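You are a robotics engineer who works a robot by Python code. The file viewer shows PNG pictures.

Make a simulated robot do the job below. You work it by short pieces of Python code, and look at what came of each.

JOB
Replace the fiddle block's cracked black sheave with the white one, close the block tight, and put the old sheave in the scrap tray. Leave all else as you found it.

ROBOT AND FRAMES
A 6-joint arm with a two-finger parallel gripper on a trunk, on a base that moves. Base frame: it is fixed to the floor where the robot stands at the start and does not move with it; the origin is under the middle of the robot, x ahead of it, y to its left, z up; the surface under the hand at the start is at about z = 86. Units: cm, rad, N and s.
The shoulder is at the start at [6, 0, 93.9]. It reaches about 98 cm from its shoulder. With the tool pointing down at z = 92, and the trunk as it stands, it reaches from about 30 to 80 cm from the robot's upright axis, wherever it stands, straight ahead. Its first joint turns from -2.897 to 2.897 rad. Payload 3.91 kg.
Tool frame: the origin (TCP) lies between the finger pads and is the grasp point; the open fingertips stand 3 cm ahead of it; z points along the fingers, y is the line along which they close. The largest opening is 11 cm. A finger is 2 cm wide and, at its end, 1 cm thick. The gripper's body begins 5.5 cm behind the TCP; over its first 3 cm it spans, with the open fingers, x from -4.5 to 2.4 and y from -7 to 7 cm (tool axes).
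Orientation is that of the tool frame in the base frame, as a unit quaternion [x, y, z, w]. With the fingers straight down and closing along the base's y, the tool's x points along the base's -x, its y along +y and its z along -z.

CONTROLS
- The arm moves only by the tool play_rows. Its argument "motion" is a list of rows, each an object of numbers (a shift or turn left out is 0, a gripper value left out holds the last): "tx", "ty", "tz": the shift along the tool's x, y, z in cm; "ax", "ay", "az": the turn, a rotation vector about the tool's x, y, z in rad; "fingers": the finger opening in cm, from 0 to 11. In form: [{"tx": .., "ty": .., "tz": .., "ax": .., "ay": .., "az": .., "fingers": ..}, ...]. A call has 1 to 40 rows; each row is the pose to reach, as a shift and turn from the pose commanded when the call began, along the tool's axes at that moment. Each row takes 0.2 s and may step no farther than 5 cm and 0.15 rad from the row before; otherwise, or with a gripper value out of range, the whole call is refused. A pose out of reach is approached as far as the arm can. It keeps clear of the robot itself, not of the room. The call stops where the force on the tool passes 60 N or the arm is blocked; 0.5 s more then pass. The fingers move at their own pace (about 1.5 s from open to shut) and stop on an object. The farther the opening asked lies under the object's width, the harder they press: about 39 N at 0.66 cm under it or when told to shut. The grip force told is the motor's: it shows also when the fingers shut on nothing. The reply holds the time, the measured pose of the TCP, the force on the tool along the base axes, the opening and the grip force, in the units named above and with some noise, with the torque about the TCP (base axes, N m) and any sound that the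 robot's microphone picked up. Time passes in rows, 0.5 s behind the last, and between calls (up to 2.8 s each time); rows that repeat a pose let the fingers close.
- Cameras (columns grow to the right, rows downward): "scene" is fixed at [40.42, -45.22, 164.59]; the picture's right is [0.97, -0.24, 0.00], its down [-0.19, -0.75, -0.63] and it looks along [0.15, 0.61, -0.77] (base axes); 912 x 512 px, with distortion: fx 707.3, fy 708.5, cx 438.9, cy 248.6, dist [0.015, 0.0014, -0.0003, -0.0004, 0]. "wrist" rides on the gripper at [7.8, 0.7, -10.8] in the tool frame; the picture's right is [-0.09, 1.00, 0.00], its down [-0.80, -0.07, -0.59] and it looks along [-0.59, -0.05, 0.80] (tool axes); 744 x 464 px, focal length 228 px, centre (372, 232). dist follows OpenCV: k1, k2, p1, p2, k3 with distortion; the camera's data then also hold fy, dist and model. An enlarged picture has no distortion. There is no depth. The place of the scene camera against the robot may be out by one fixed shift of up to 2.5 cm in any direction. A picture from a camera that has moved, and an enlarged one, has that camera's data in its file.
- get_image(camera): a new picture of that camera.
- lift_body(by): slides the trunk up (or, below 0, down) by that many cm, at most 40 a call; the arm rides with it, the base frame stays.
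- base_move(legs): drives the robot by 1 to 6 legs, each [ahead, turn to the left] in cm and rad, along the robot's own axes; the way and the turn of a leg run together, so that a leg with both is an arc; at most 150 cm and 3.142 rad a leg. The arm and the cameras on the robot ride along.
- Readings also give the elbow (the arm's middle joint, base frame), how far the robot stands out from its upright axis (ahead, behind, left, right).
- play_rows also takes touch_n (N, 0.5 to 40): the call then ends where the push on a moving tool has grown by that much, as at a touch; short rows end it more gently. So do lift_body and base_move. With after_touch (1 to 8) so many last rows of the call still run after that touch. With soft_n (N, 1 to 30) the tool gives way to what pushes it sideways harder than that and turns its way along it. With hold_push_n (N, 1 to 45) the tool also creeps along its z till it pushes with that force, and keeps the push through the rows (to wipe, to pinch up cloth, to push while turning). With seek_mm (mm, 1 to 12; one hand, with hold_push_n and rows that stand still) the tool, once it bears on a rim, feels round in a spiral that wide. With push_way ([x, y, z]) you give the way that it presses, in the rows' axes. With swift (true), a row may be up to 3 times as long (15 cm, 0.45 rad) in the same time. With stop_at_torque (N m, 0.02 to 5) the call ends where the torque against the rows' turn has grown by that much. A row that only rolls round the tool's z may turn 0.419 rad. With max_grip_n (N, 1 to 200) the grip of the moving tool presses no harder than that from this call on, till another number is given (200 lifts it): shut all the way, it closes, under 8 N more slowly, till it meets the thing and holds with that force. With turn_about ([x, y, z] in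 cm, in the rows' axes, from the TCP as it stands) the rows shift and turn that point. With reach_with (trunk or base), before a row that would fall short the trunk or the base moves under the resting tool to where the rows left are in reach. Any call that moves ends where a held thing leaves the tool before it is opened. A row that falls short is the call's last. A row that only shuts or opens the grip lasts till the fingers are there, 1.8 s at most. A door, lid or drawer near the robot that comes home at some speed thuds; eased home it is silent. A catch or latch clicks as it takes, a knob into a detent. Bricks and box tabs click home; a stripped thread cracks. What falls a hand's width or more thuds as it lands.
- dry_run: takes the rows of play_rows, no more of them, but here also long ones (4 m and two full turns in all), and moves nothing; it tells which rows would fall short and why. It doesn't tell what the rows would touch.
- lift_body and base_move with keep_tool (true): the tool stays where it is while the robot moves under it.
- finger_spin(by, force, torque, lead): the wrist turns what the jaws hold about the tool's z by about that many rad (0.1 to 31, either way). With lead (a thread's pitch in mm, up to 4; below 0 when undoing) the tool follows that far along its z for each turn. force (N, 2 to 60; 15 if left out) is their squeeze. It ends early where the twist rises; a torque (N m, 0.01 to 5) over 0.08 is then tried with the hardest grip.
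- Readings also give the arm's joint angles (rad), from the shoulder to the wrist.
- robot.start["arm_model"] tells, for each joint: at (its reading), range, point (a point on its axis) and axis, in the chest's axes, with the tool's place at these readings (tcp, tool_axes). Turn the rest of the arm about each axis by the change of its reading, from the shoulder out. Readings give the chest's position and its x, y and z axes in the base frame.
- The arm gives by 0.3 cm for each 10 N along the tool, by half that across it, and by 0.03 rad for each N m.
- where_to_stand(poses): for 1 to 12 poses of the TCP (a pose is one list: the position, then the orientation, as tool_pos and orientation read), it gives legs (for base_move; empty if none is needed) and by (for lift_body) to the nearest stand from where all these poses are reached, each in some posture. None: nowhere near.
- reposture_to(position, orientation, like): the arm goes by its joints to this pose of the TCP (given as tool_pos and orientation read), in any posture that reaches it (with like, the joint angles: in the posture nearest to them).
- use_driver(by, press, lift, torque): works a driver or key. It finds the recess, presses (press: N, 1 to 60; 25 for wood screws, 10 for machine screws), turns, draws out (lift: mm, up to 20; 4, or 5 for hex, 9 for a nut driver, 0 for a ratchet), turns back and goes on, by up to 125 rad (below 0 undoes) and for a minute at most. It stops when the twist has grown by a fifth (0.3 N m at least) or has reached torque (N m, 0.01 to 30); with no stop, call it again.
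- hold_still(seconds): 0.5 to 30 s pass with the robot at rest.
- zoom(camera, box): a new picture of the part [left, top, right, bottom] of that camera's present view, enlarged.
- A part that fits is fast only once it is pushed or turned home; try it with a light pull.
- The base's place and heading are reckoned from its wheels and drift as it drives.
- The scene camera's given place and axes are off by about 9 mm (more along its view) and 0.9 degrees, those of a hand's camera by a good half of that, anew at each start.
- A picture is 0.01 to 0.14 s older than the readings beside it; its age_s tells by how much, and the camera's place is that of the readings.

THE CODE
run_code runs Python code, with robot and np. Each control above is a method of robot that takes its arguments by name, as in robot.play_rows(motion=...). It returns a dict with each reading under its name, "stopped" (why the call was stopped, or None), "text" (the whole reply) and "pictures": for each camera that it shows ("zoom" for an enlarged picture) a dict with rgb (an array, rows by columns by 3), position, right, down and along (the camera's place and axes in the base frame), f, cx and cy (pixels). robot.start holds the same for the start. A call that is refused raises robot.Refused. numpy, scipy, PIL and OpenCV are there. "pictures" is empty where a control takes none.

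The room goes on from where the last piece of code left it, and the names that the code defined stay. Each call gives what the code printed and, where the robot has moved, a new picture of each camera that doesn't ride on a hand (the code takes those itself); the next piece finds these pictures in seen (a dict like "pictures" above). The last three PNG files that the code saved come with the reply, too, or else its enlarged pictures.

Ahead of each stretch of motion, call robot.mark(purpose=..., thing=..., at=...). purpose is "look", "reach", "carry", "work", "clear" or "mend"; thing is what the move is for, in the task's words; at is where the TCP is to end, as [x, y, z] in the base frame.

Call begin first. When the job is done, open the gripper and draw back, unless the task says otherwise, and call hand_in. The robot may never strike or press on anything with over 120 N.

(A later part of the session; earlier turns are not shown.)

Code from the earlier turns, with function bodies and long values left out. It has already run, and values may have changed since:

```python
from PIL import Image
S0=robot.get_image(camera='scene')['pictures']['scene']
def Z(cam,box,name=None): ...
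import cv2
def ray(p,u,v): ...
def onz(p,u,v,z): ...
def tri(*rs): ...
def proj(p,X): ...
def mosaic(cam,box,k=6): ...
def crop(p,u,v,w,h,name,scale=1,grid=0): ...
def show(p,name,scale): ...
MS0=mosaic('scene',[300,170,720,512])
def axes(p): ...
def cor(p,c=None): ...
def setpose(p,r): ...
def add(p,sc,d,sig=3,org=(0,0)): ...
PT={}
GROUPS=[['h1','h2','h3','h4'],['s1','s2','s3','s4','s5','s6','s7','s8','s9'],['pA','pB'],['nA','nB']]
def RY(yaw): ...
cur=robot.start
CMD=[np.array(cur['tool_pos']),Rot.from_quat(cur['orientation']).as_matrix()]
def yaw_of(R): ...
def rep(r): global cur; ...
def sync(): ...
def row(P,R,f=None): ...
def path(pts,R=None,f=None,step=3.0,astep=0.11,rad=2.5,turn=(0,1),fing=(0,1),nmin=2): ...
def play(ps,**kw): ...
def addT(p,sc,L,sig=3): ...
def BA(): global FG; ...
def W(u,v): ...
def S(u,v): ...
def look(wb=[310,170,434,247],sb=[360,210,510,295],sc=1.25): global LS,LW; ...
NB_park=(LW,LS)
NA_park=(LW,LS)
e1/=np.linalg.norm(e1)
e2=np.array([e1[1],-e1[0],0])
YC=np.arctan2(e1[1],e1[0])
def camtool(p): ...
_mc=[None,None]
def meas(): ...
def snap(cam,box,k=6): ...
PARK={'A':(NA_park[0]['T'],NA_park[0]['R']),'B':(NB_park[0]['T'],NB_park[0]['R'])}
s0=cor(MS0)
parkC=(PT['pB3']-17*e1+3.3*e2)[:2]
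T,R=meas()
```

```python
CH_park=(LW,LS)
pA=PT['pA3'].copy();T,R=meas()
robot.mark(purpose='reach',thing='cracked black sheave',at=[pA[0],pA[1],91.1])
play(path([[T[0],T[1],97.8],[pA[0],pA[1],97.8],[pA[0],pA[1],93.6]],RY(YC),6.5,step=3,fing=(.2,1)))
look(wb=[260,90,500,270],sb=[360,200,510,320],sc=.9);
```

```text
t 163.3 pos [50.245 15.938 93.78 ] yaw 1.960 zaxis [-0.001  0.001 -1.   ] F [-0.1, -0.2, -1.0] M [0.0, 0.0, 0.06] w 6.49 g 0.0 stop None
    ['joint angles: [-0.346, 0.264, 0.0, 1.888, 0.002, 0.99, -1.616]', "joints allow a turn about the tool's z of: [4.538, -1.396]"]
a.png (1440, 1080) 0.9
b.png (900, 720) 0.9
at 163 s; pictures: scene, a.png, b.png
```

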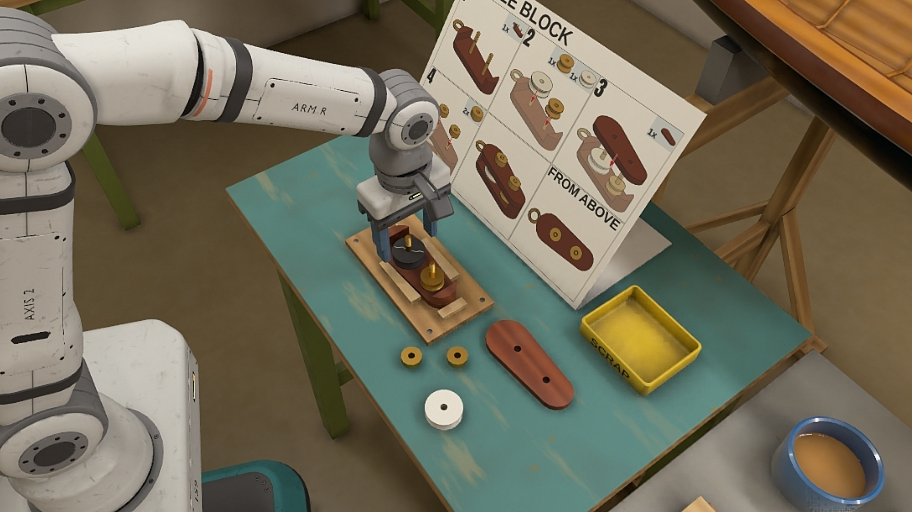

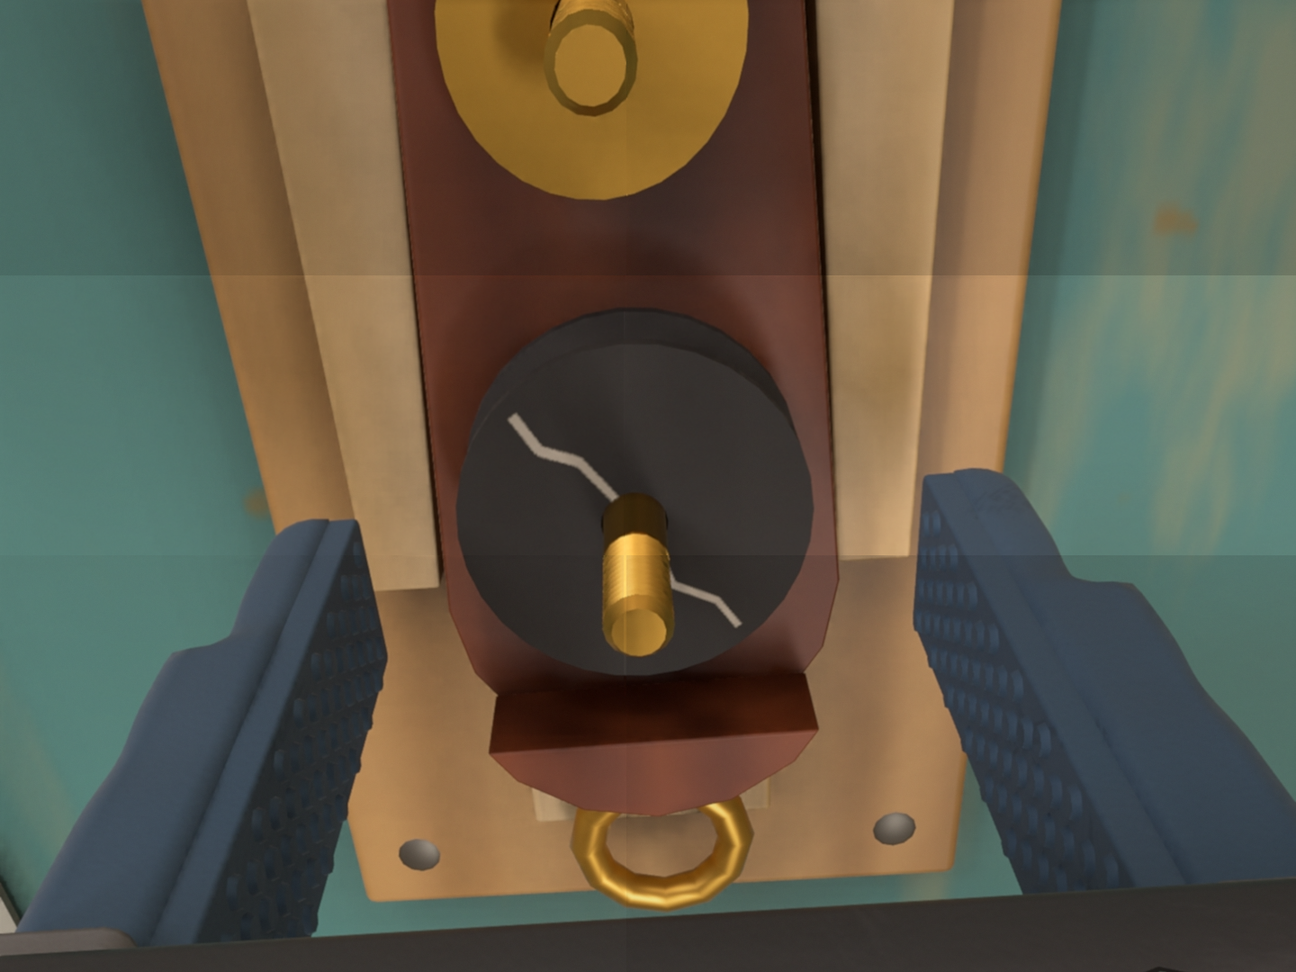

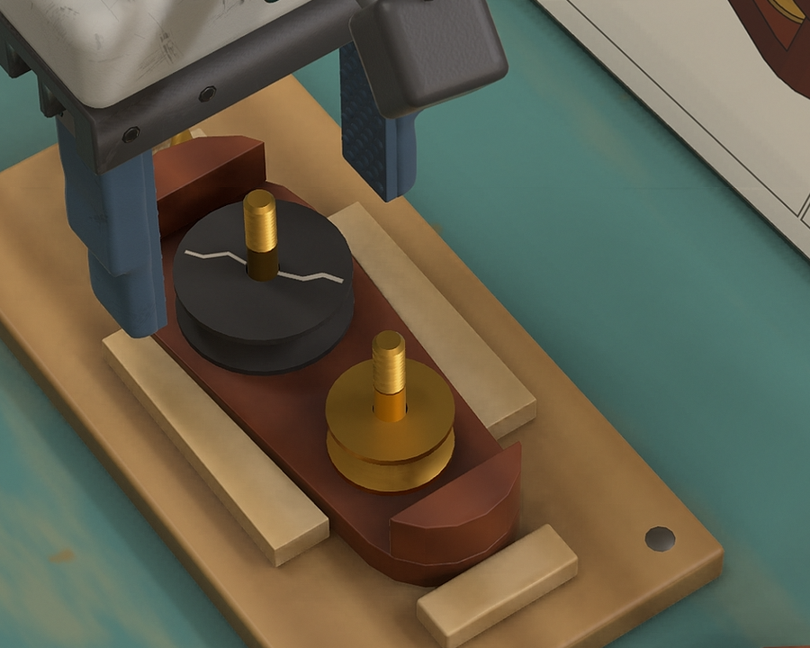

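```python
MW6,MS6=LW,LS
add(MW6,.9,dict(h3=(419.5,854.5),h4=(894.5,828.5),s1=(1174,219)),sig=3)
add(MW6,.9,dict(pA4=(639,632),pB4=(589.5,63)),sig=2)
add(MS6,.9,dict(pA4=(259,199),pB4=(388.5,340)),sig=1.5)
GROUPS[2]+=['pA4','pB4']
BA()
w,s=cor(MW6),cor(MS6)
print('crack',tri(ray(w,513/.9,416/.9),ray(s,343/.9,281/.9)),tri(ray(w,738/.9,626/.9),ray(s,185/.9,252/.9)))
print('spacer',tri(ray(w,489/.9,753/.9),ray(s,264/.9,142/.9)))
print('rail',tri(ray(w,908/.9,556/.9),ray(s,102/.9,341/.9)))
pA=PT['pA4'].copy();sync()
play(path([[pA[0],pA[1],91.12]],RY(YC),5.9,step=1.3),touch_n=4)
if not cur['stopped']:
    play([(CMD[0],CMD[1],0)])
look(wb=[310,140,434,270],sb=[360,210,510,295],sc=1.2);
```

```text
wrist [-0.416  0.495  0.841  0.003 -0.001 -0.005] [0.023 0.092 0.128 0.002 0.001 0.002]
scene [-0.163 -1.423  0.946 -0.009 -0.01  -0.008] [0.316 0.358 0.277 0.004 0.003 0.002]
FG [-0.063  0.074  0.021] [0.012 0.013 0.146]
h1 [50.539  4.061 87.246] [0.025 0.031 0.155]
h2 [58.433  7.206 87.253] [0.036 0.037 0.157]
h3 [51.629 24.321 87.247] [0.036 0.055 0.157]
h4 [43.71  21.176 87.246] [0.035 0.044 0.157]
pA [50.412 15.936 92.449] [0.033 0.034 0.151]
pA2 [50.329 15.919 92.454] [0.021 0.022 0.15 ]
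pA3 [50.371 15.969 92.452] [0.022 0.033 0.151]
pA4 [50.358 15.862 92.455] [0.02  0.028 0.151]
pB [52.404 10.877 92.44 ] [0.018 0.02  0.15 ]
pB2 [52.45  10.882 92.46 ] [0.024 0.03  0.15 ]
pB3 [52.468 10.937 92.45 ] [0.019 0.023 0.151]
pB4 [52.47  10.806 92.46 ] [0.018 0.024 0.151]
s1 [44.111 10.949 86.078] [0.03  0.023 0.157]
s2 [45.654  7.063 86.073] [0.03  0.026 0.157]
s3 [44.589  3.89  86.074] [0.036 0.036 0.157]
s4 [59.83  -3.492 86.075] [0.057 0.059 0.158]
s5 [61.474  1.327 86.076] [0.057 0.061 0.158]
s6 [65.701  8.568 86.076] [0.061 0.053 0.158]
sh [49.783 -6.764 87.613] [0.068 0.062 0.194]
rms 0.5029518802390066
  res 5 wrist pB [-1.189  4.749]
  res 59 scene pB4 [0.187 2.234]
  res 67 wrist [-1, 2.755, 3] [0.668 6.297]
crack (array([52.211, 14.897, 89.875]), [0.0031660923686575608, 0.0031660923686582187]) (array([48.562, 16.855, 89.728]), [0.0019690838176906816, 0.0019690838176949525])
spacer (array([51.246, 19.867, 89.82 ]), [0.01866774633849653, 0.01866774633850147])
rail (array([46.134, 15.907, 87.989]), [0.004591298952667873, 0.0045912989526775356])
t 164.8 pos [50.366 15.883 90.978] yaw 1.969 zaxis [-0.     0.001 -1.   ] F [0.4, -0.6, -0.4] M [-0.01, -0.01, -0.01] w 5.94 g 0.1 stop None
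    ['joint angles: [-0.344, 0.298, 0.0, 1.923, 0.002, 0.92, -1.627]', "joints allow a turn about the tool's z of: [4.538, -1.396]"]
t 165.7 pos [50.289 15.934 91.009] yaw 1.968 zaxis [ 0.001 -0.001 -1.   ] F [2.5, -0.2, 1.8] M [-0.06, -0.01, -0.01] w 5.5 g 38.7 stop None
    ['mean force: [1.67, -0.43, 0.73]', 'joint angles: [-0.344, 0.298, 0.0, 1.923, -0.002, 0.918, -1.623]', "joints allow a turn about the tool's z of: [4.538, -1.396]"]
a.png (744, 780) 1.2
b.png (900, 510) 1.2
at 166 s; pictures: scene, a.png, b.png
```

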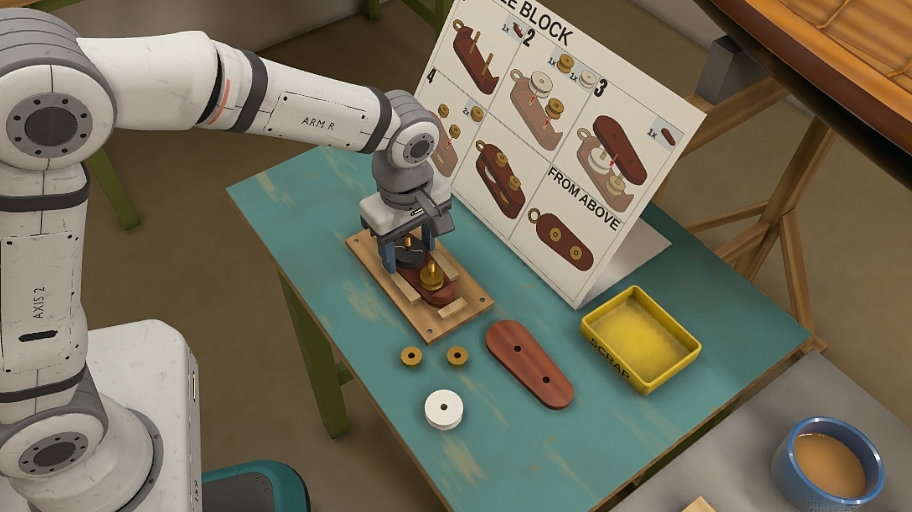

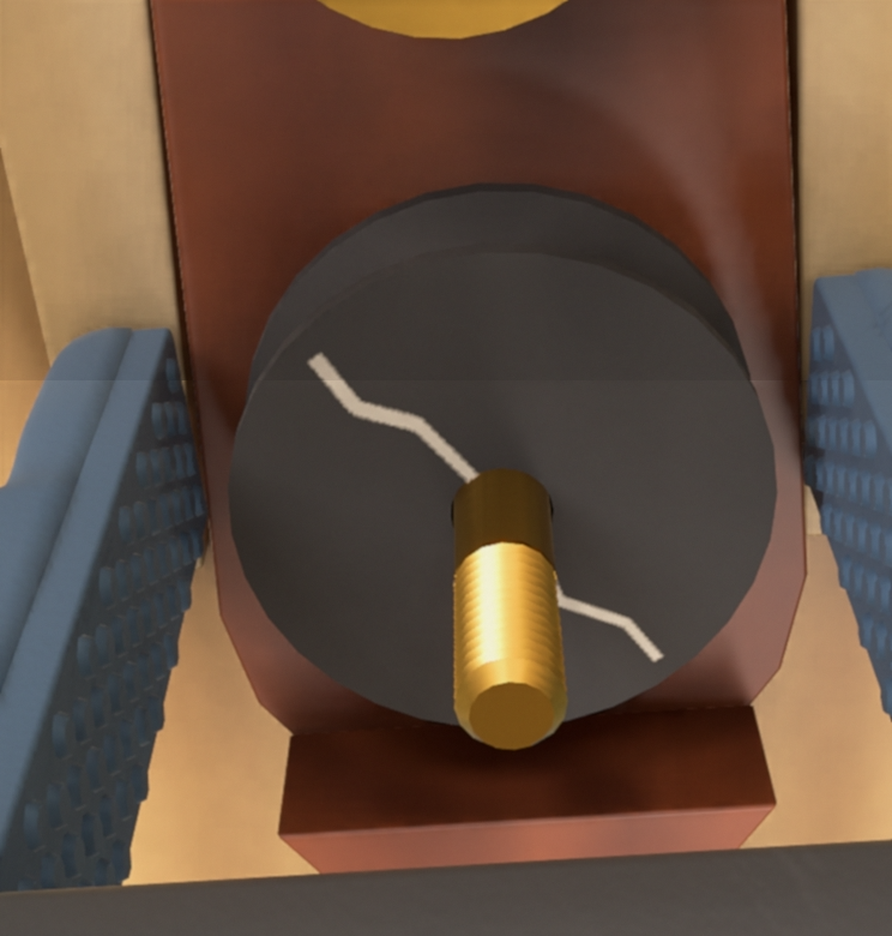

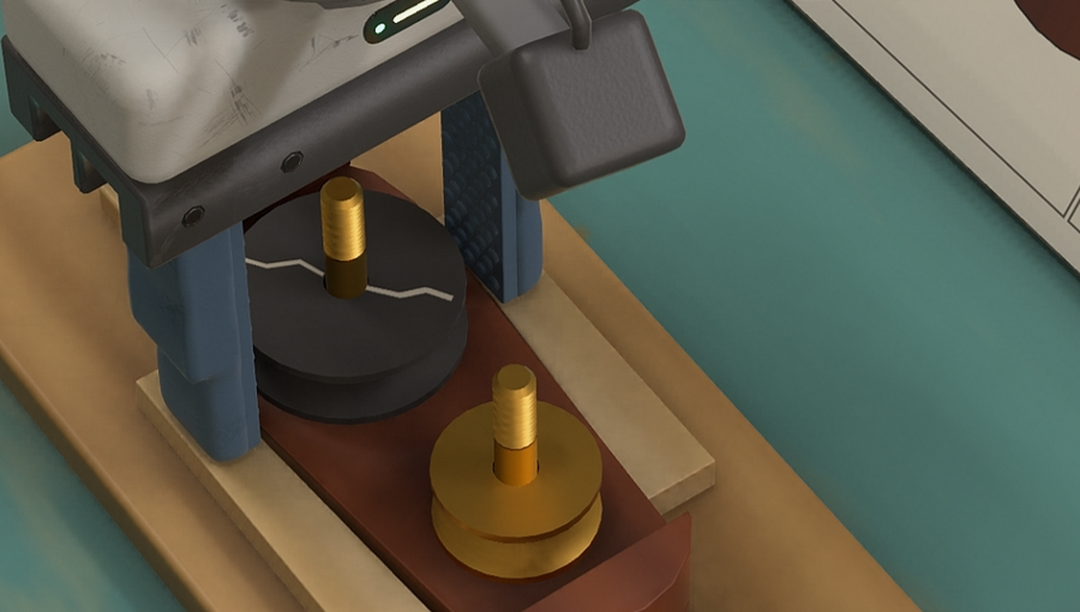

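```python
robot.mark(purpose='mend',thing='cracked black sheave',at=[pA[0],pA[1],91.3])
P=CMD[0].copy();R=CMD[1].copy()
play([(P,R,5.95),(P+[0,0,.33],R,5.95),(P+[0,0,.33],R,0)])
look(wb=[310,140,434,270],sb=[360,210,510,295],sc=1.2);
```

```text
t 167.7 pos [50.337 15.811 91.323] yaw 1.969 zaxis [-0.001 -0.001 -1.   ] F [0.8, 0.0, 0.8] M [0.0, 0.0, -0.02] w 4.45 g 38.4 stop None
    ['joint angles: [-0.344, 0.297, 0.0, 1.92, -0.002, 0.925, -1.623]', "joints allow a turn about the tool's z of: [4.538, -1.396]"]
a.png (744, 780) 1.2
b.png (900, 510) 1.2
at 168 s; pictures: scene, a.png, b.png
```

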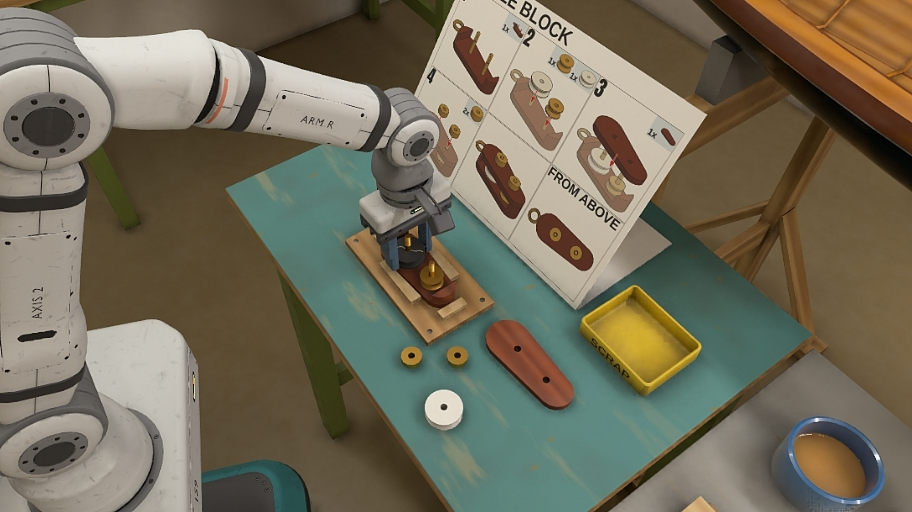

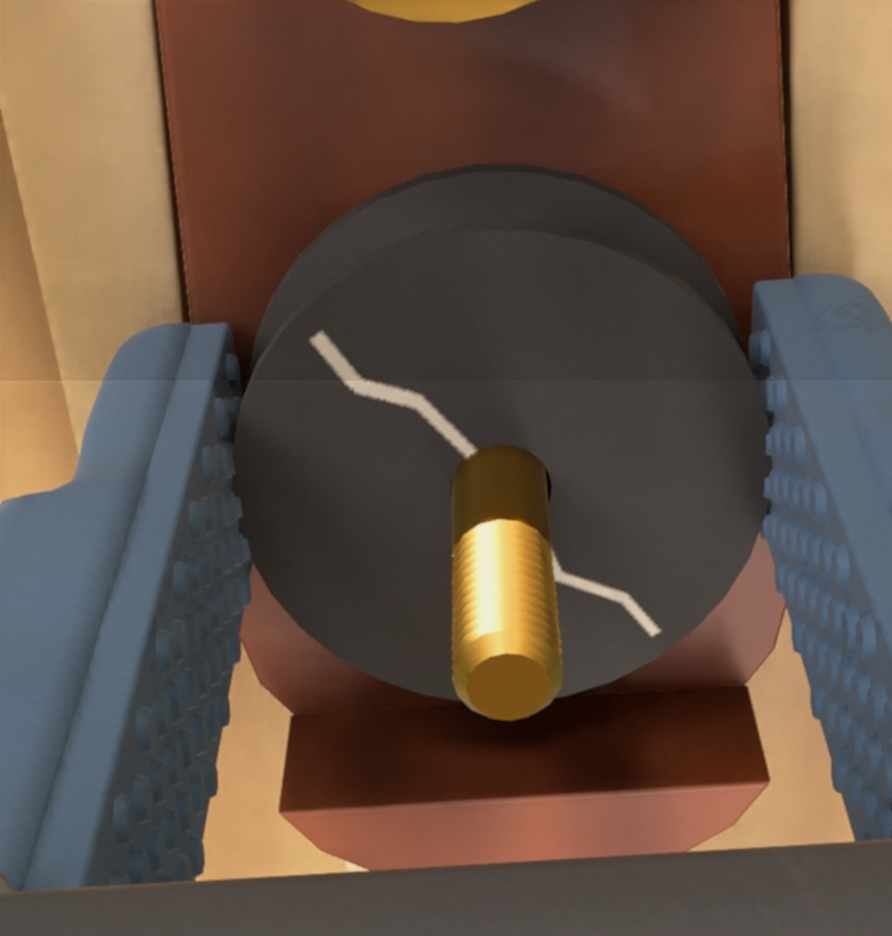

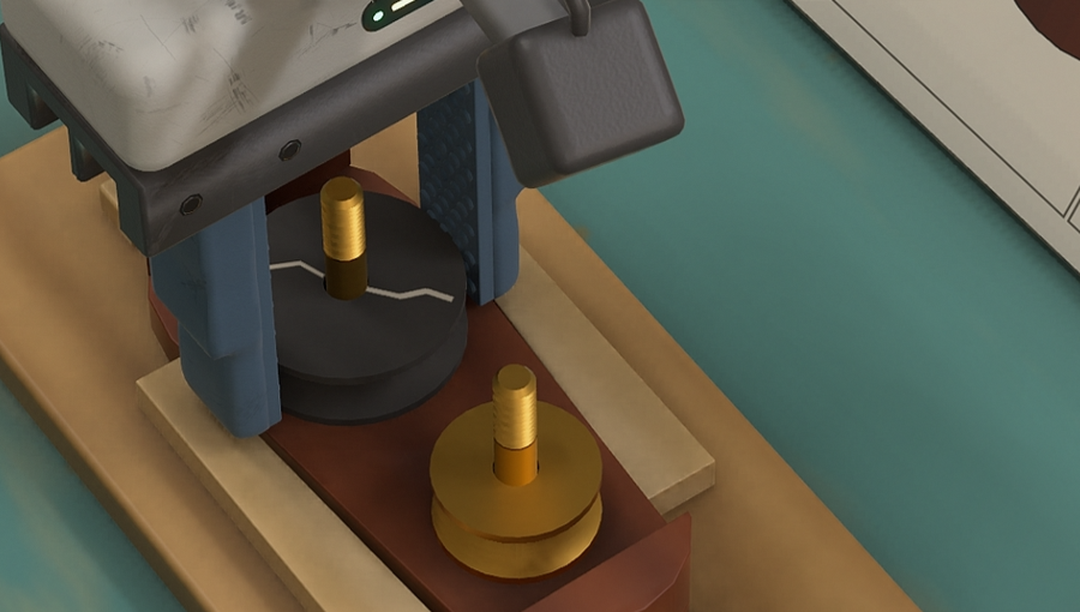

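```python
BS_grip=(LW,LS)
tray=np.array([75.9,-3.7])
robot.mark(purpose='carry',thing='cracked black sheave',at=[*tray,89.6])
play(path([CMD[0]+[0,0,5.2]],step=1.3),touch_n=5)
if not cur['stopped']:
    ps=path([CMD[0]+[0,0,2],[tray[0],tray[1],98],[*tray,94]],RY(0.92),step=3.5)
    d=robot.dry_run(motion=[row(*p) for p in ps]+[row([*tray,89.3],RY(.92))]);print(d['text'])
    Z('scene',[360,210,510,295],'c.png')
```

```text
t 170.3 pos [50.204 15.99  96.62 ] yaw 1.970 zaxis [ 0.001 -0.001 -1.   ] F [-0.7, 0.3, -0.2] M [0.01, -0.02, 0.01] w 4.45 g 39.3 stop None
    ['joint angles: [-0.342, 0.236, 0.0, 1.845, -0.002, 1.059, -1.625]', "joints allow a turn about the tool's z of: [4.538, -1.396]"]
every row is in reach
c.png {'position': [40.42, -45.22, 164.59], 'right': [0.9698, -0.244, 0.0], 'down': [-0.1888, -0.7506, -0.6333], 'along': [0.1545, 0.6141, -0.7739], 'f': 4279.4, 'cx': 479.4, 'cy': 233.3, 'age_s': 0.063, 'rgb': (514, 912, 3)}
at 170 s; pictures: scene, c.png
```

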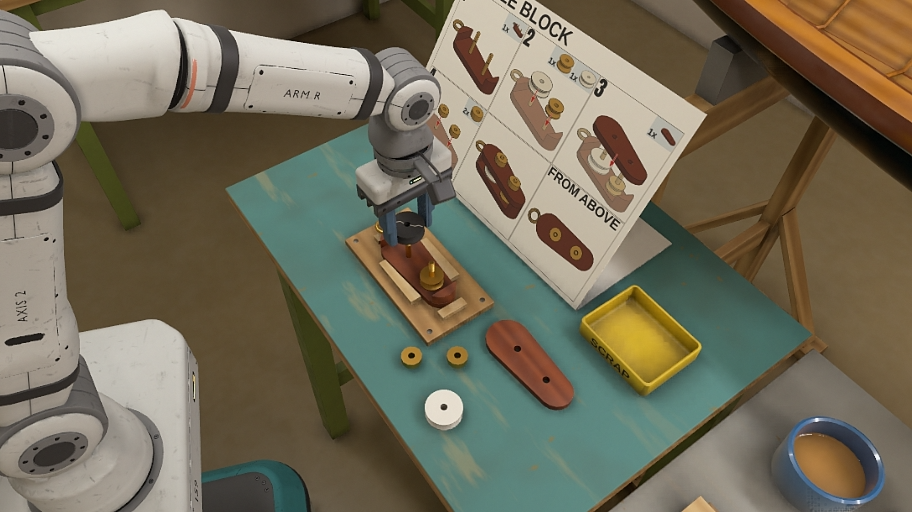

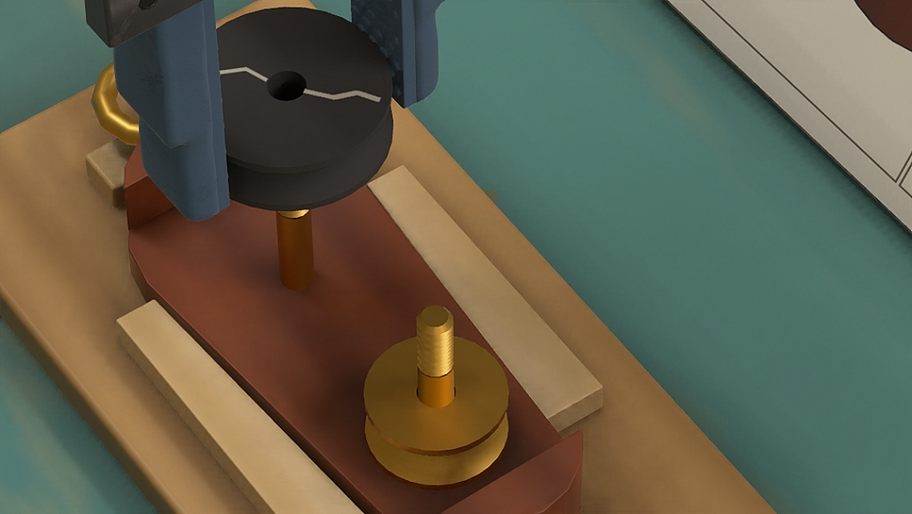

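```python
BS_lift=(snap('wrist',[310,170,434,247]),snap('scene',[360,210,510,295]))
s0=cor(dict(S0,cam='scene'));o,d=ray(s0,706,113);c0=np.array([70.44,3.4,86.08]);j1=np.array([-.37,.929,0])
top=o+d*((c0-o)@j1)/(d@j1);print('card top corner',top)
play(path([CMD[0]+[0,0,1.6],[62,1,98.2],[tray[0],tray[1],98],[*tray,94.2]],RY(0.92),step=3.5,rad=6))
look(wb=[200,60,560,270],sb=[565,275,715,405],sc=.6);
```

```text
card top corner [ 83.063   8.428 113.208]
t 174.0 pos [76.066 -3.359 94.062] yaw 0.924 zaxis [-0.005 -0.002 -1.   ] F [-0.5, 0.0, -0.5] M [-0.01, 0.01, -0.03] w 4.45 g 39.5 stop None
    ['joint angles: [0.049, 0.874, 0.0, 0.853, -0.003, 1.419, -0.972]', "joints allow a turn about the tool's z of: [3.84, -1.92]"]
a.png (2160, 1260) 0.6
b.png (900, 780) 0.6
at 174 s; pictures: scene, a.png, b.png
```

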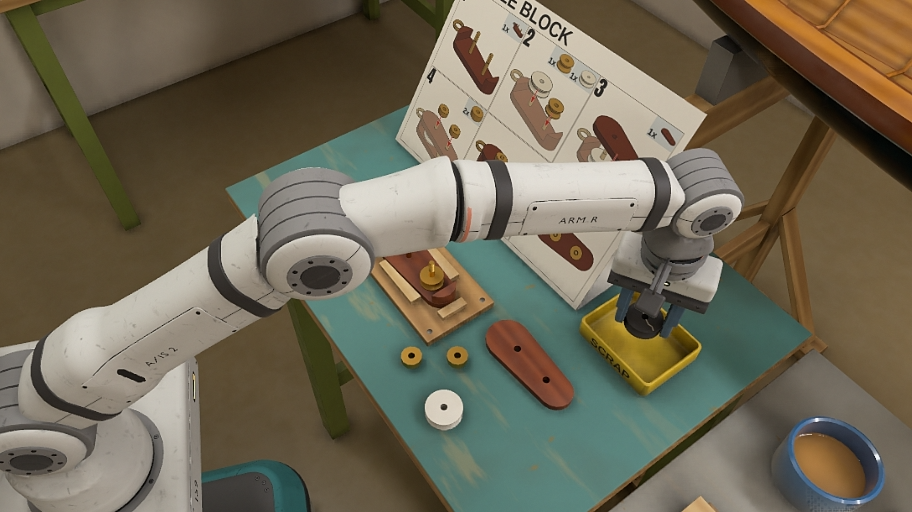

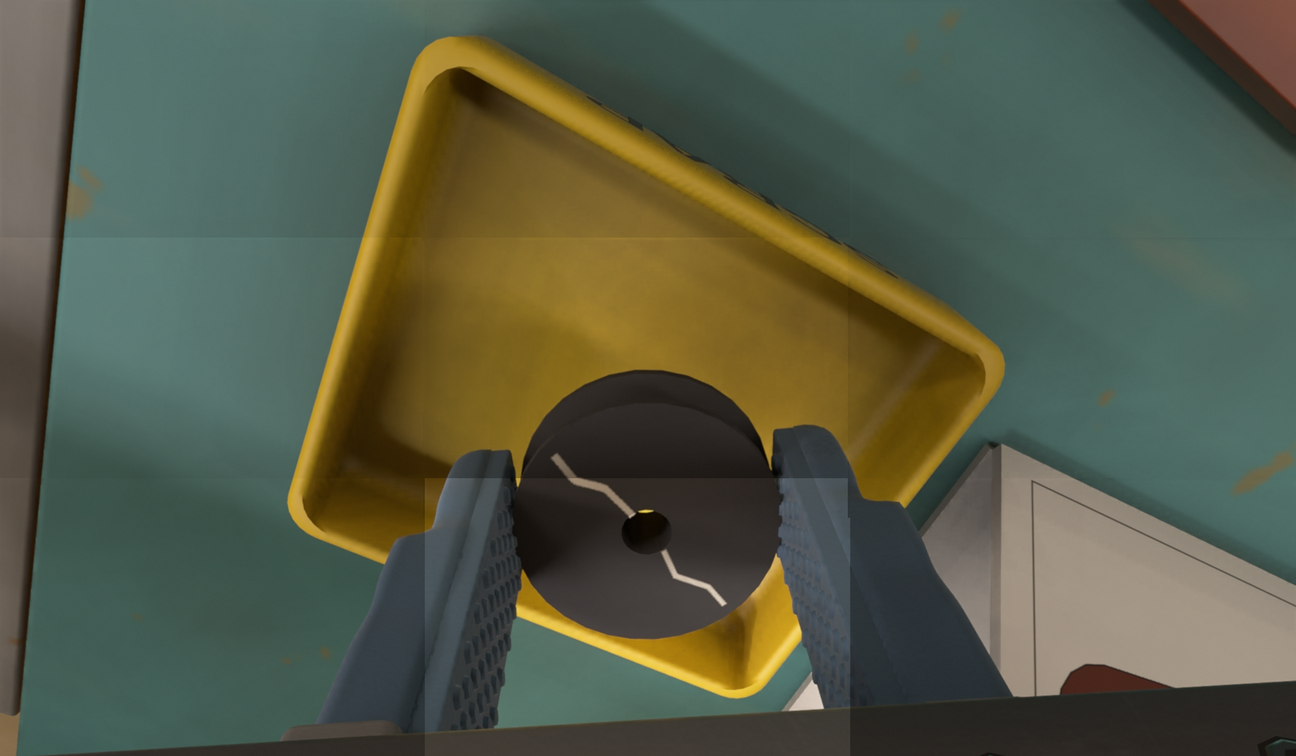

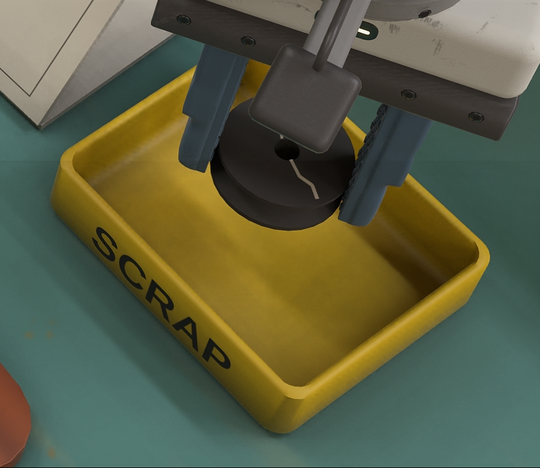

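```python
w=cor(LW);cs=np.array([onz(w,u/.6,v/.6,89.2) for u,v in[(445,68),(987,365),(742,688),(303,515)]]);print(cs,cs.mean(0))
tc=cs.mean(0)[:2]+[.1,-.3]
sync()
play(path([[*tc,90.5]],RY(.92),step=1.5),touch_n=4)
if not cur['stopped']: play(path([[*tc,89.0]],step=.35),touch_n=2.5)
sync();T,R=meas()
if T[2]<90:
    robot.mark(purpose='clear',thing='cracked black sheave',at=list(T+[0,0,5]))
    play([(T,R,5.6)])
look(wb=[200,60,560,270],sb=[565,275,715,405],sc=.6);
```

```text
[[ 74.212 -10.156  89.2  ]
 [ 70.147  -0.258  89.2  ]
 [ 78.415   3.096  89.2  ]
 [ 82.428  -6.972  89.2  ]] [76.301 -3.572 89.2  ]
t 176.0 pos [76.334 -4.013 90.39 ] yaw 0.925 zaxis [ 0.003  0.004 -1.   ] F [-0.3, -0.5, -0.5] M [0.02, 0.0, 0.01] w 4.45 g 38.5 stop None
    ['joint angles: [0.059, 0.894, 0.0, 0.913, 0.003, 1.332, -0.986]', "joints allow a turn about the tool's z of: [3.84, -1.92]"]
t 177.7 pos [76.355 -4.003 89.595] yaw 0.925 zaxis [ 0.004  0.004 -1.   ] F [-0.1, 0.2, 0.8] M [-0.02, -0.01, -0.01] w 4.45 g 39.0 stop stopped in row 6: the force on the tool changed by as much as was asked; the commanded pose now lies on the row's line, as far along as the tool got
    ['joint angles: [0.059, 0.901, 0.0, 0.925, 0.003, 1.312, -0.986]', "joints allow a turn about the tool's z of: [3.84, -1.92]", "stopped in row 6: the force on the tool changed by as much as was asked; the commanded pose now lies on the row's line, as far along as the tool got"]
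t 178.8 pos [76.45  -4.069 89.598] yaw 0.921 zaxis [ 0.003  0.002 -1.   ] F [0.5, 0.2, -1.2] M [-0.01, -0.01, -0.01] w 5.56 g 0.0 stop None
    ['mean force: [0.04, 0.22, 0.07]', 'joint angles: [0.059, 0.899, 0.0, 0.929, 0.003, 1.311, -0.981]', "joints allow a turn about the tool's z of: [3.84, -1.92]"]
a.png (2160, 1260) 0.6
b.png (900, 780) 0.6
at 179 s; pictures: scene, a.png, b.png
```

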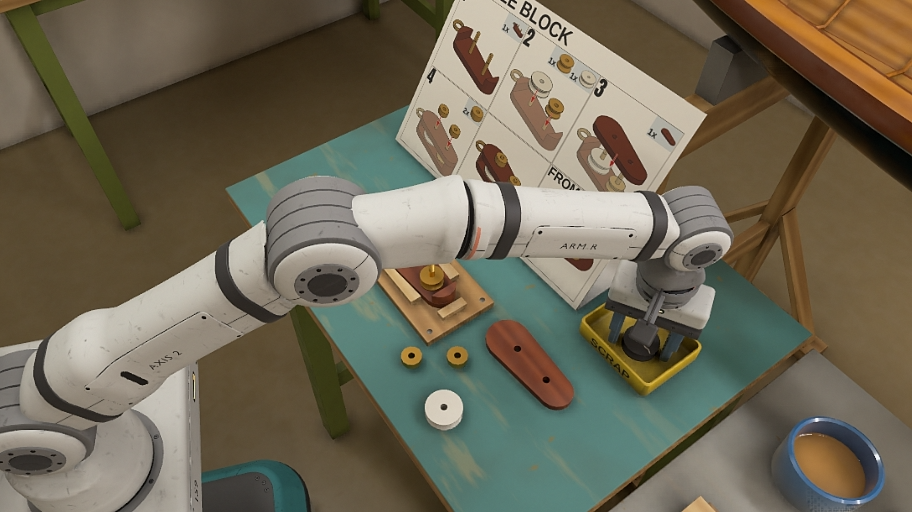

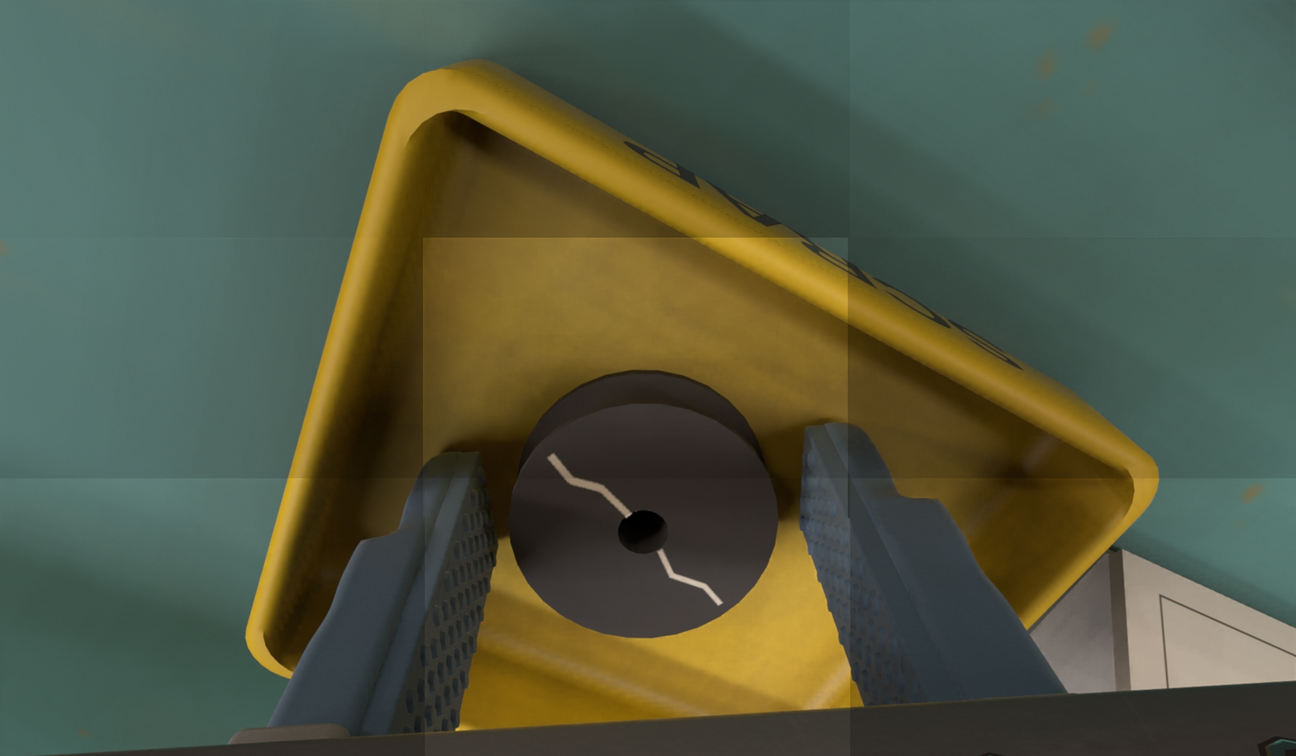

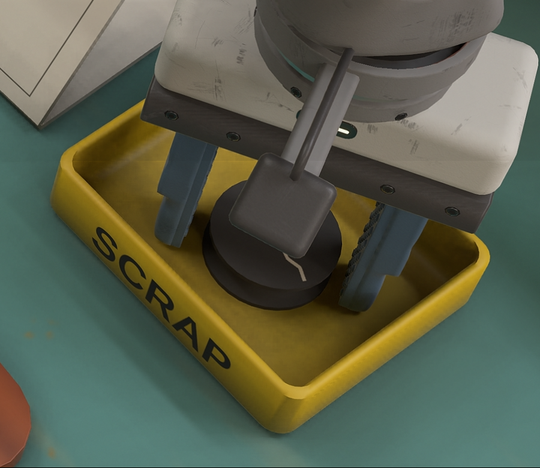

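```python
sh=PT['sh'].copy();T,R=meas()
robot.mark(purpose='reach',thing='white sheave',at=[sh[0],sh[1],89.3])
play(path([[T[0],T[1],96.3],[sh[0],sh[1],95.5],[sh[0],sh[1],91.8]],RY(YC),6.6,step=3.5,fing=(.2,1),turn=(.15,.9)))
look(wb=[290,110,470,270],sb=[370,345,520,440],sc=1);
```

```text
t 182.2 pos [49.784 -6.631 91.733] yaw 1.955 zaxis [ 0.001 -0.001 -1.   ] F [-0.1, 0.5, 0.4] M [0.01, -0.05, -0.01] w 6.61 g 0.0 stop None
    ['joint angles: [0.152, 0.229, 0.0, 2.002, 0.0, 0.911, -2.108]', "joints allow a turn about the tool's z of: [5.061, -0.873]"]
a.png (1080, 960) 1
b.png (900, 570) 1
at 182 s; pictures: scene, a.png, b.png
```

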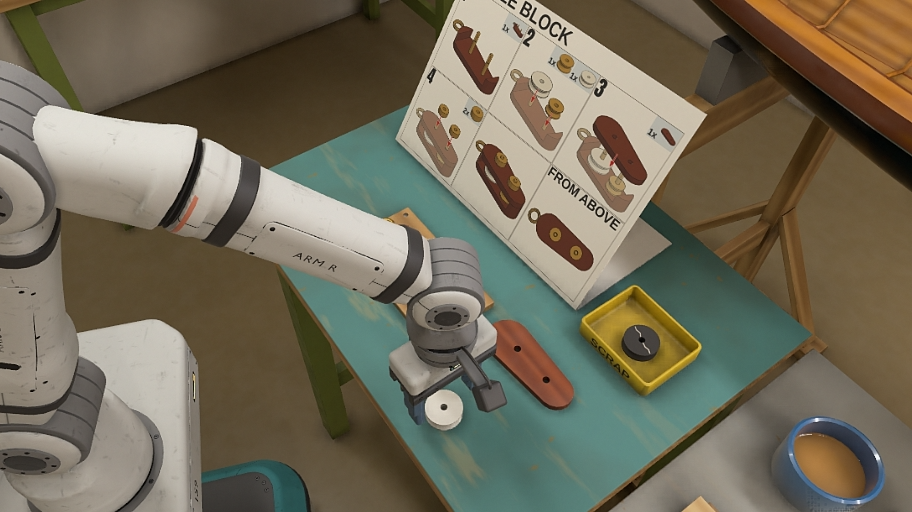

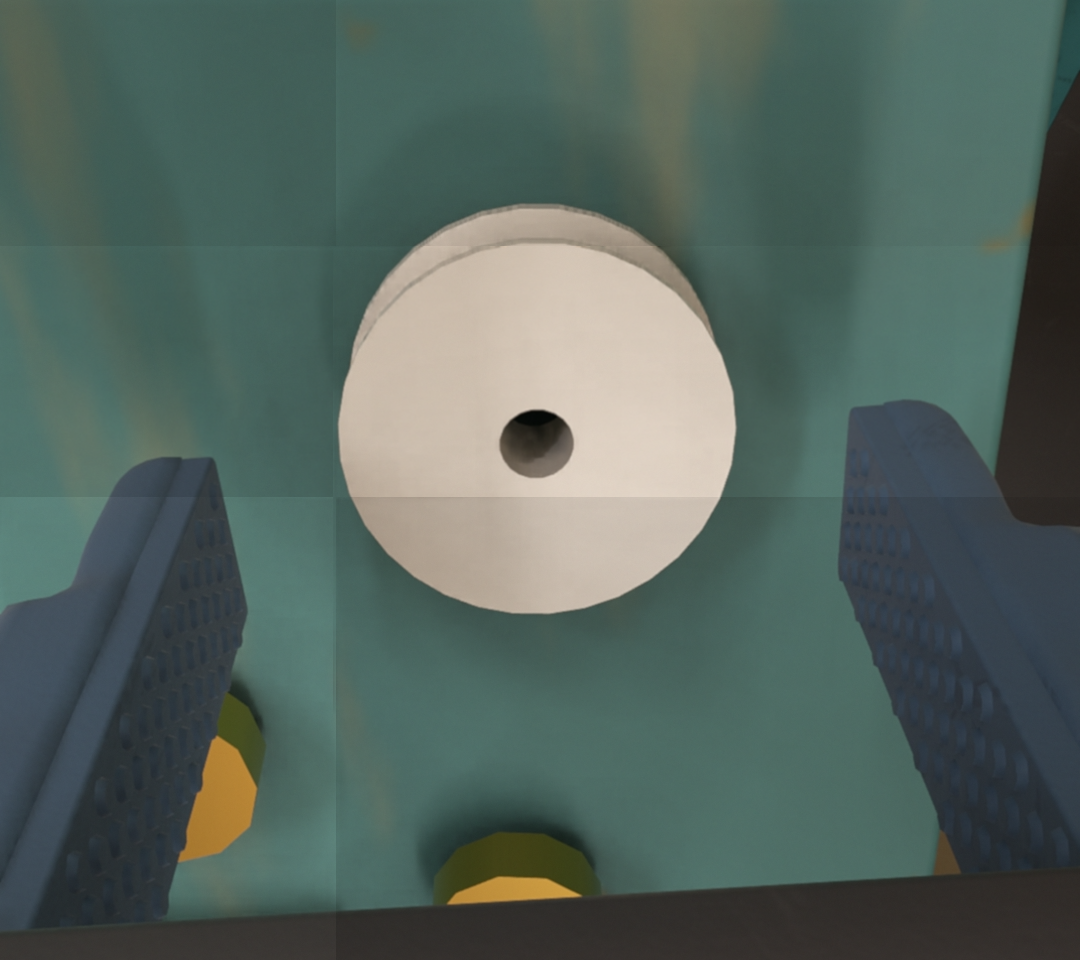

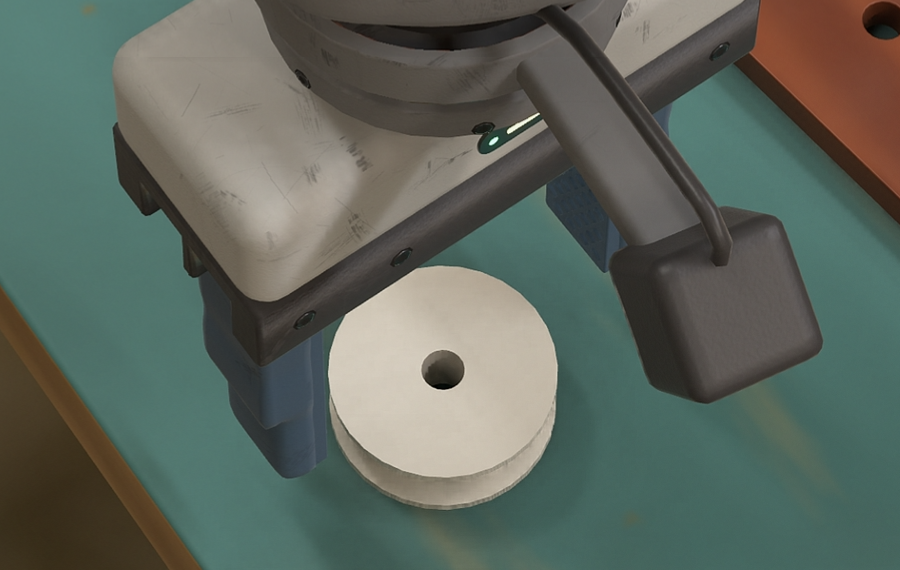

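```python
MW7,MS7=LW,LS
X,res=tri(ray(cor(LW),536.5,444),ray(cor(LS),442.5,369.5));print(X,res)
X=onz(cor(LW),536.5,444,87.7);print(X)
sync()
play(path([[X[0],X[1],89.33]],RY(YC),5.9,step=1.3),touch_n=4)
if not cur['stopped']:
    play([(CMD[0],CMD[1],0)])
    WS_grip=(snap('wrist',[310,170,434,247]),snap('scene',[370,355,520,440]))
    if 4.2<cur['gripper_width']<4.8:
        robot.mark(purpose='carry',thing='white sheave',at=[pA[0],pA[1],91.35])
        play(path([CMD[0]+[0,0,9],[pA[0],pA[1],98.8],[pA[0],pA[1],96.5]],step=3.2,rad=3))
look();
```

```text
[49.802 -6.808 87.525] [0.09271939660339981, 0.0927193966034079]
[49.852 -6.981 87.7  ]
t 183.7 pos [49.809 -7.095 89.324] yaw 1.965 zaxis [-0.001  0.    -1.   ] F [0.1, -0.3, 0.7] M [-0.01, -0.02, 0.0] w 5.91 g 0.0 stop None
    ['joint angles: [0.161, 0.267, 0.0, 2.023, 0.0, 0.852, -2.126]', "joints allow a turn about the tool's z of: [5.061, -0.873]"]
t 184.8 pos [49.764 -6.957 89.31 ] yaw 1.966 zaxis [-0.002 -0.001 -1.   ] F [-0.3, 0.7, -0.8] M [0.02, -0.01, -0.02] w 4.43 g 38.6 stop None
    ['mean force: [-0.1, 0.0, 0.39]', 'joint angles: [0.161, 0.267, 0.0, 2.025, 0.0, 0.85, -2.126]', "joints allow a turn about the tool's z of: [5.061, -0.873]"]
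t 188.3 pos [50.298 15.855 96.449] yaw 1.966 zaxis [-0.003  0.001 -1.   ] F [0.4, -0.3, -0.4] M [-0.02, 0.01, -0.03] w 4.43 g 39.3 stop None
    ['joint angles: [-0.342, 0.236, 0.0, 1.847, 0.0, 1.059, -1.625]', "joints allow a turn about the tool's z of: [4.538, -1.396]"]
a.png (744, 462) 1.25
b.png (900, 510) 1.25
at 188 s; pictures: scene, a.png, b.png
```

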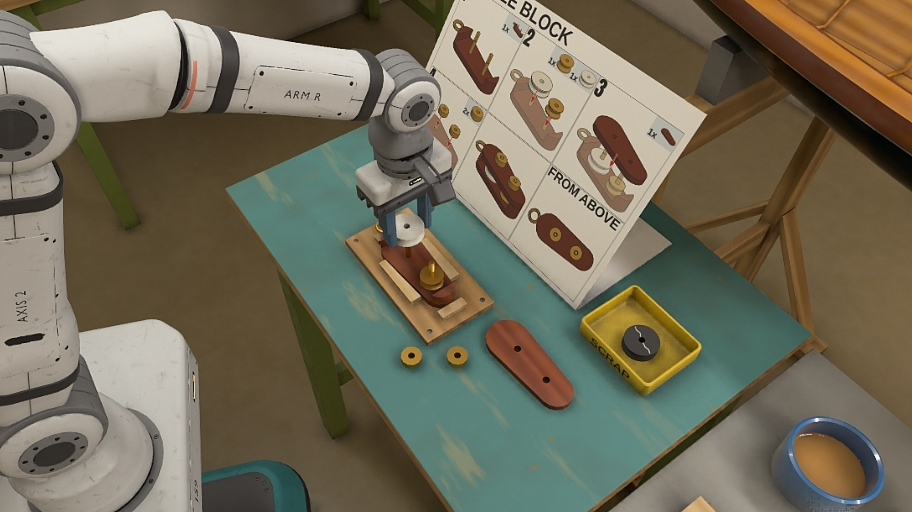

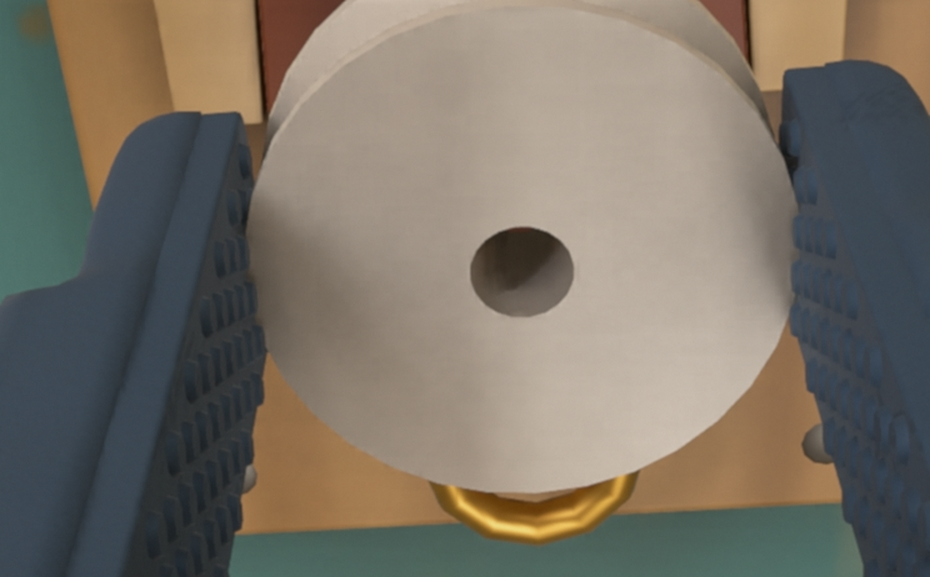

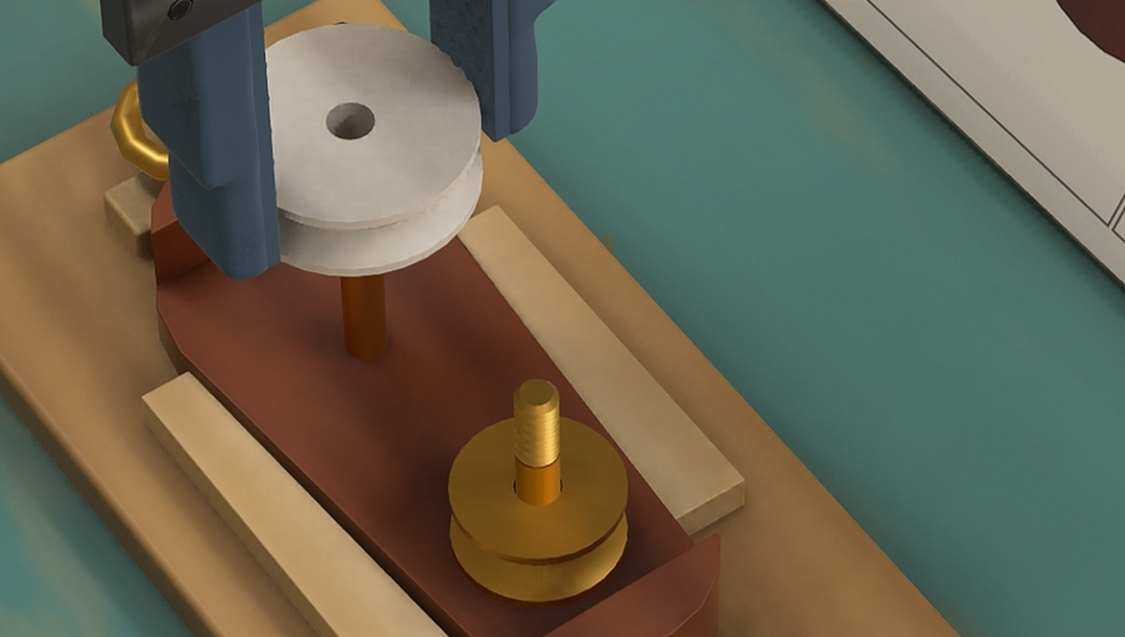

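```python
def px(u,v,sc):return ((u+.5)/sc-.5,(v+.5)/sc-.5)
w,s=cor(LW),cor(LS)
X,res=tri(ray(w,*px(522,272.5,1.25)),ray(s,*px(350.5,121,1.25)));print('hole',X,res,LW['R'].T@(X-LW['T']))
print('pin at black grip',tri(ray(cor(BS_grip[0]),*px(508,687,1.2)),ray(cor(BS_grip[1]),*px(341.5,190,1.2))))
print('pB now',onz(s,*px(537,392,1.25),92.455),'then',onz(cor(BS_grip[1]),*px(514.5,378,1.2),92.455),'pA then',onz(cor(BS_grip[1]),*px(341.5,190,1.2),92.455),onz(cor(BS_grip[0]),*px(508,687,1.2),92.455))
im=np.hstack([p['rgb'][120:420,230:500] for p in (BS_grip[1],BS_lift[1],LS)]);Image.fromarray(cv2.resize(im,None,fx=2,fy=2,interpolation=cv2.INTER_CUBIC)).save('a.png')
show(BS_lift[0],'b.png',1.25)
```

```text
hole [50.274 15.929 94.653] [0.03170436828972488, 0.03170436828972298] [-0.075 -0.01   1.796]
pin at black grip (array([50.312, 15.931, 92.495]), [0.01241850131482549, 0.012418501314833214])
pB now [52.46  10.995 92.455] then [52.434 10.962 92.455] pA then [50.316 15.979 92.455] [50.306 15.944 92.455]
b.png (744, 462) 1.25
at 188 s; pictures: a.png, b.png
```

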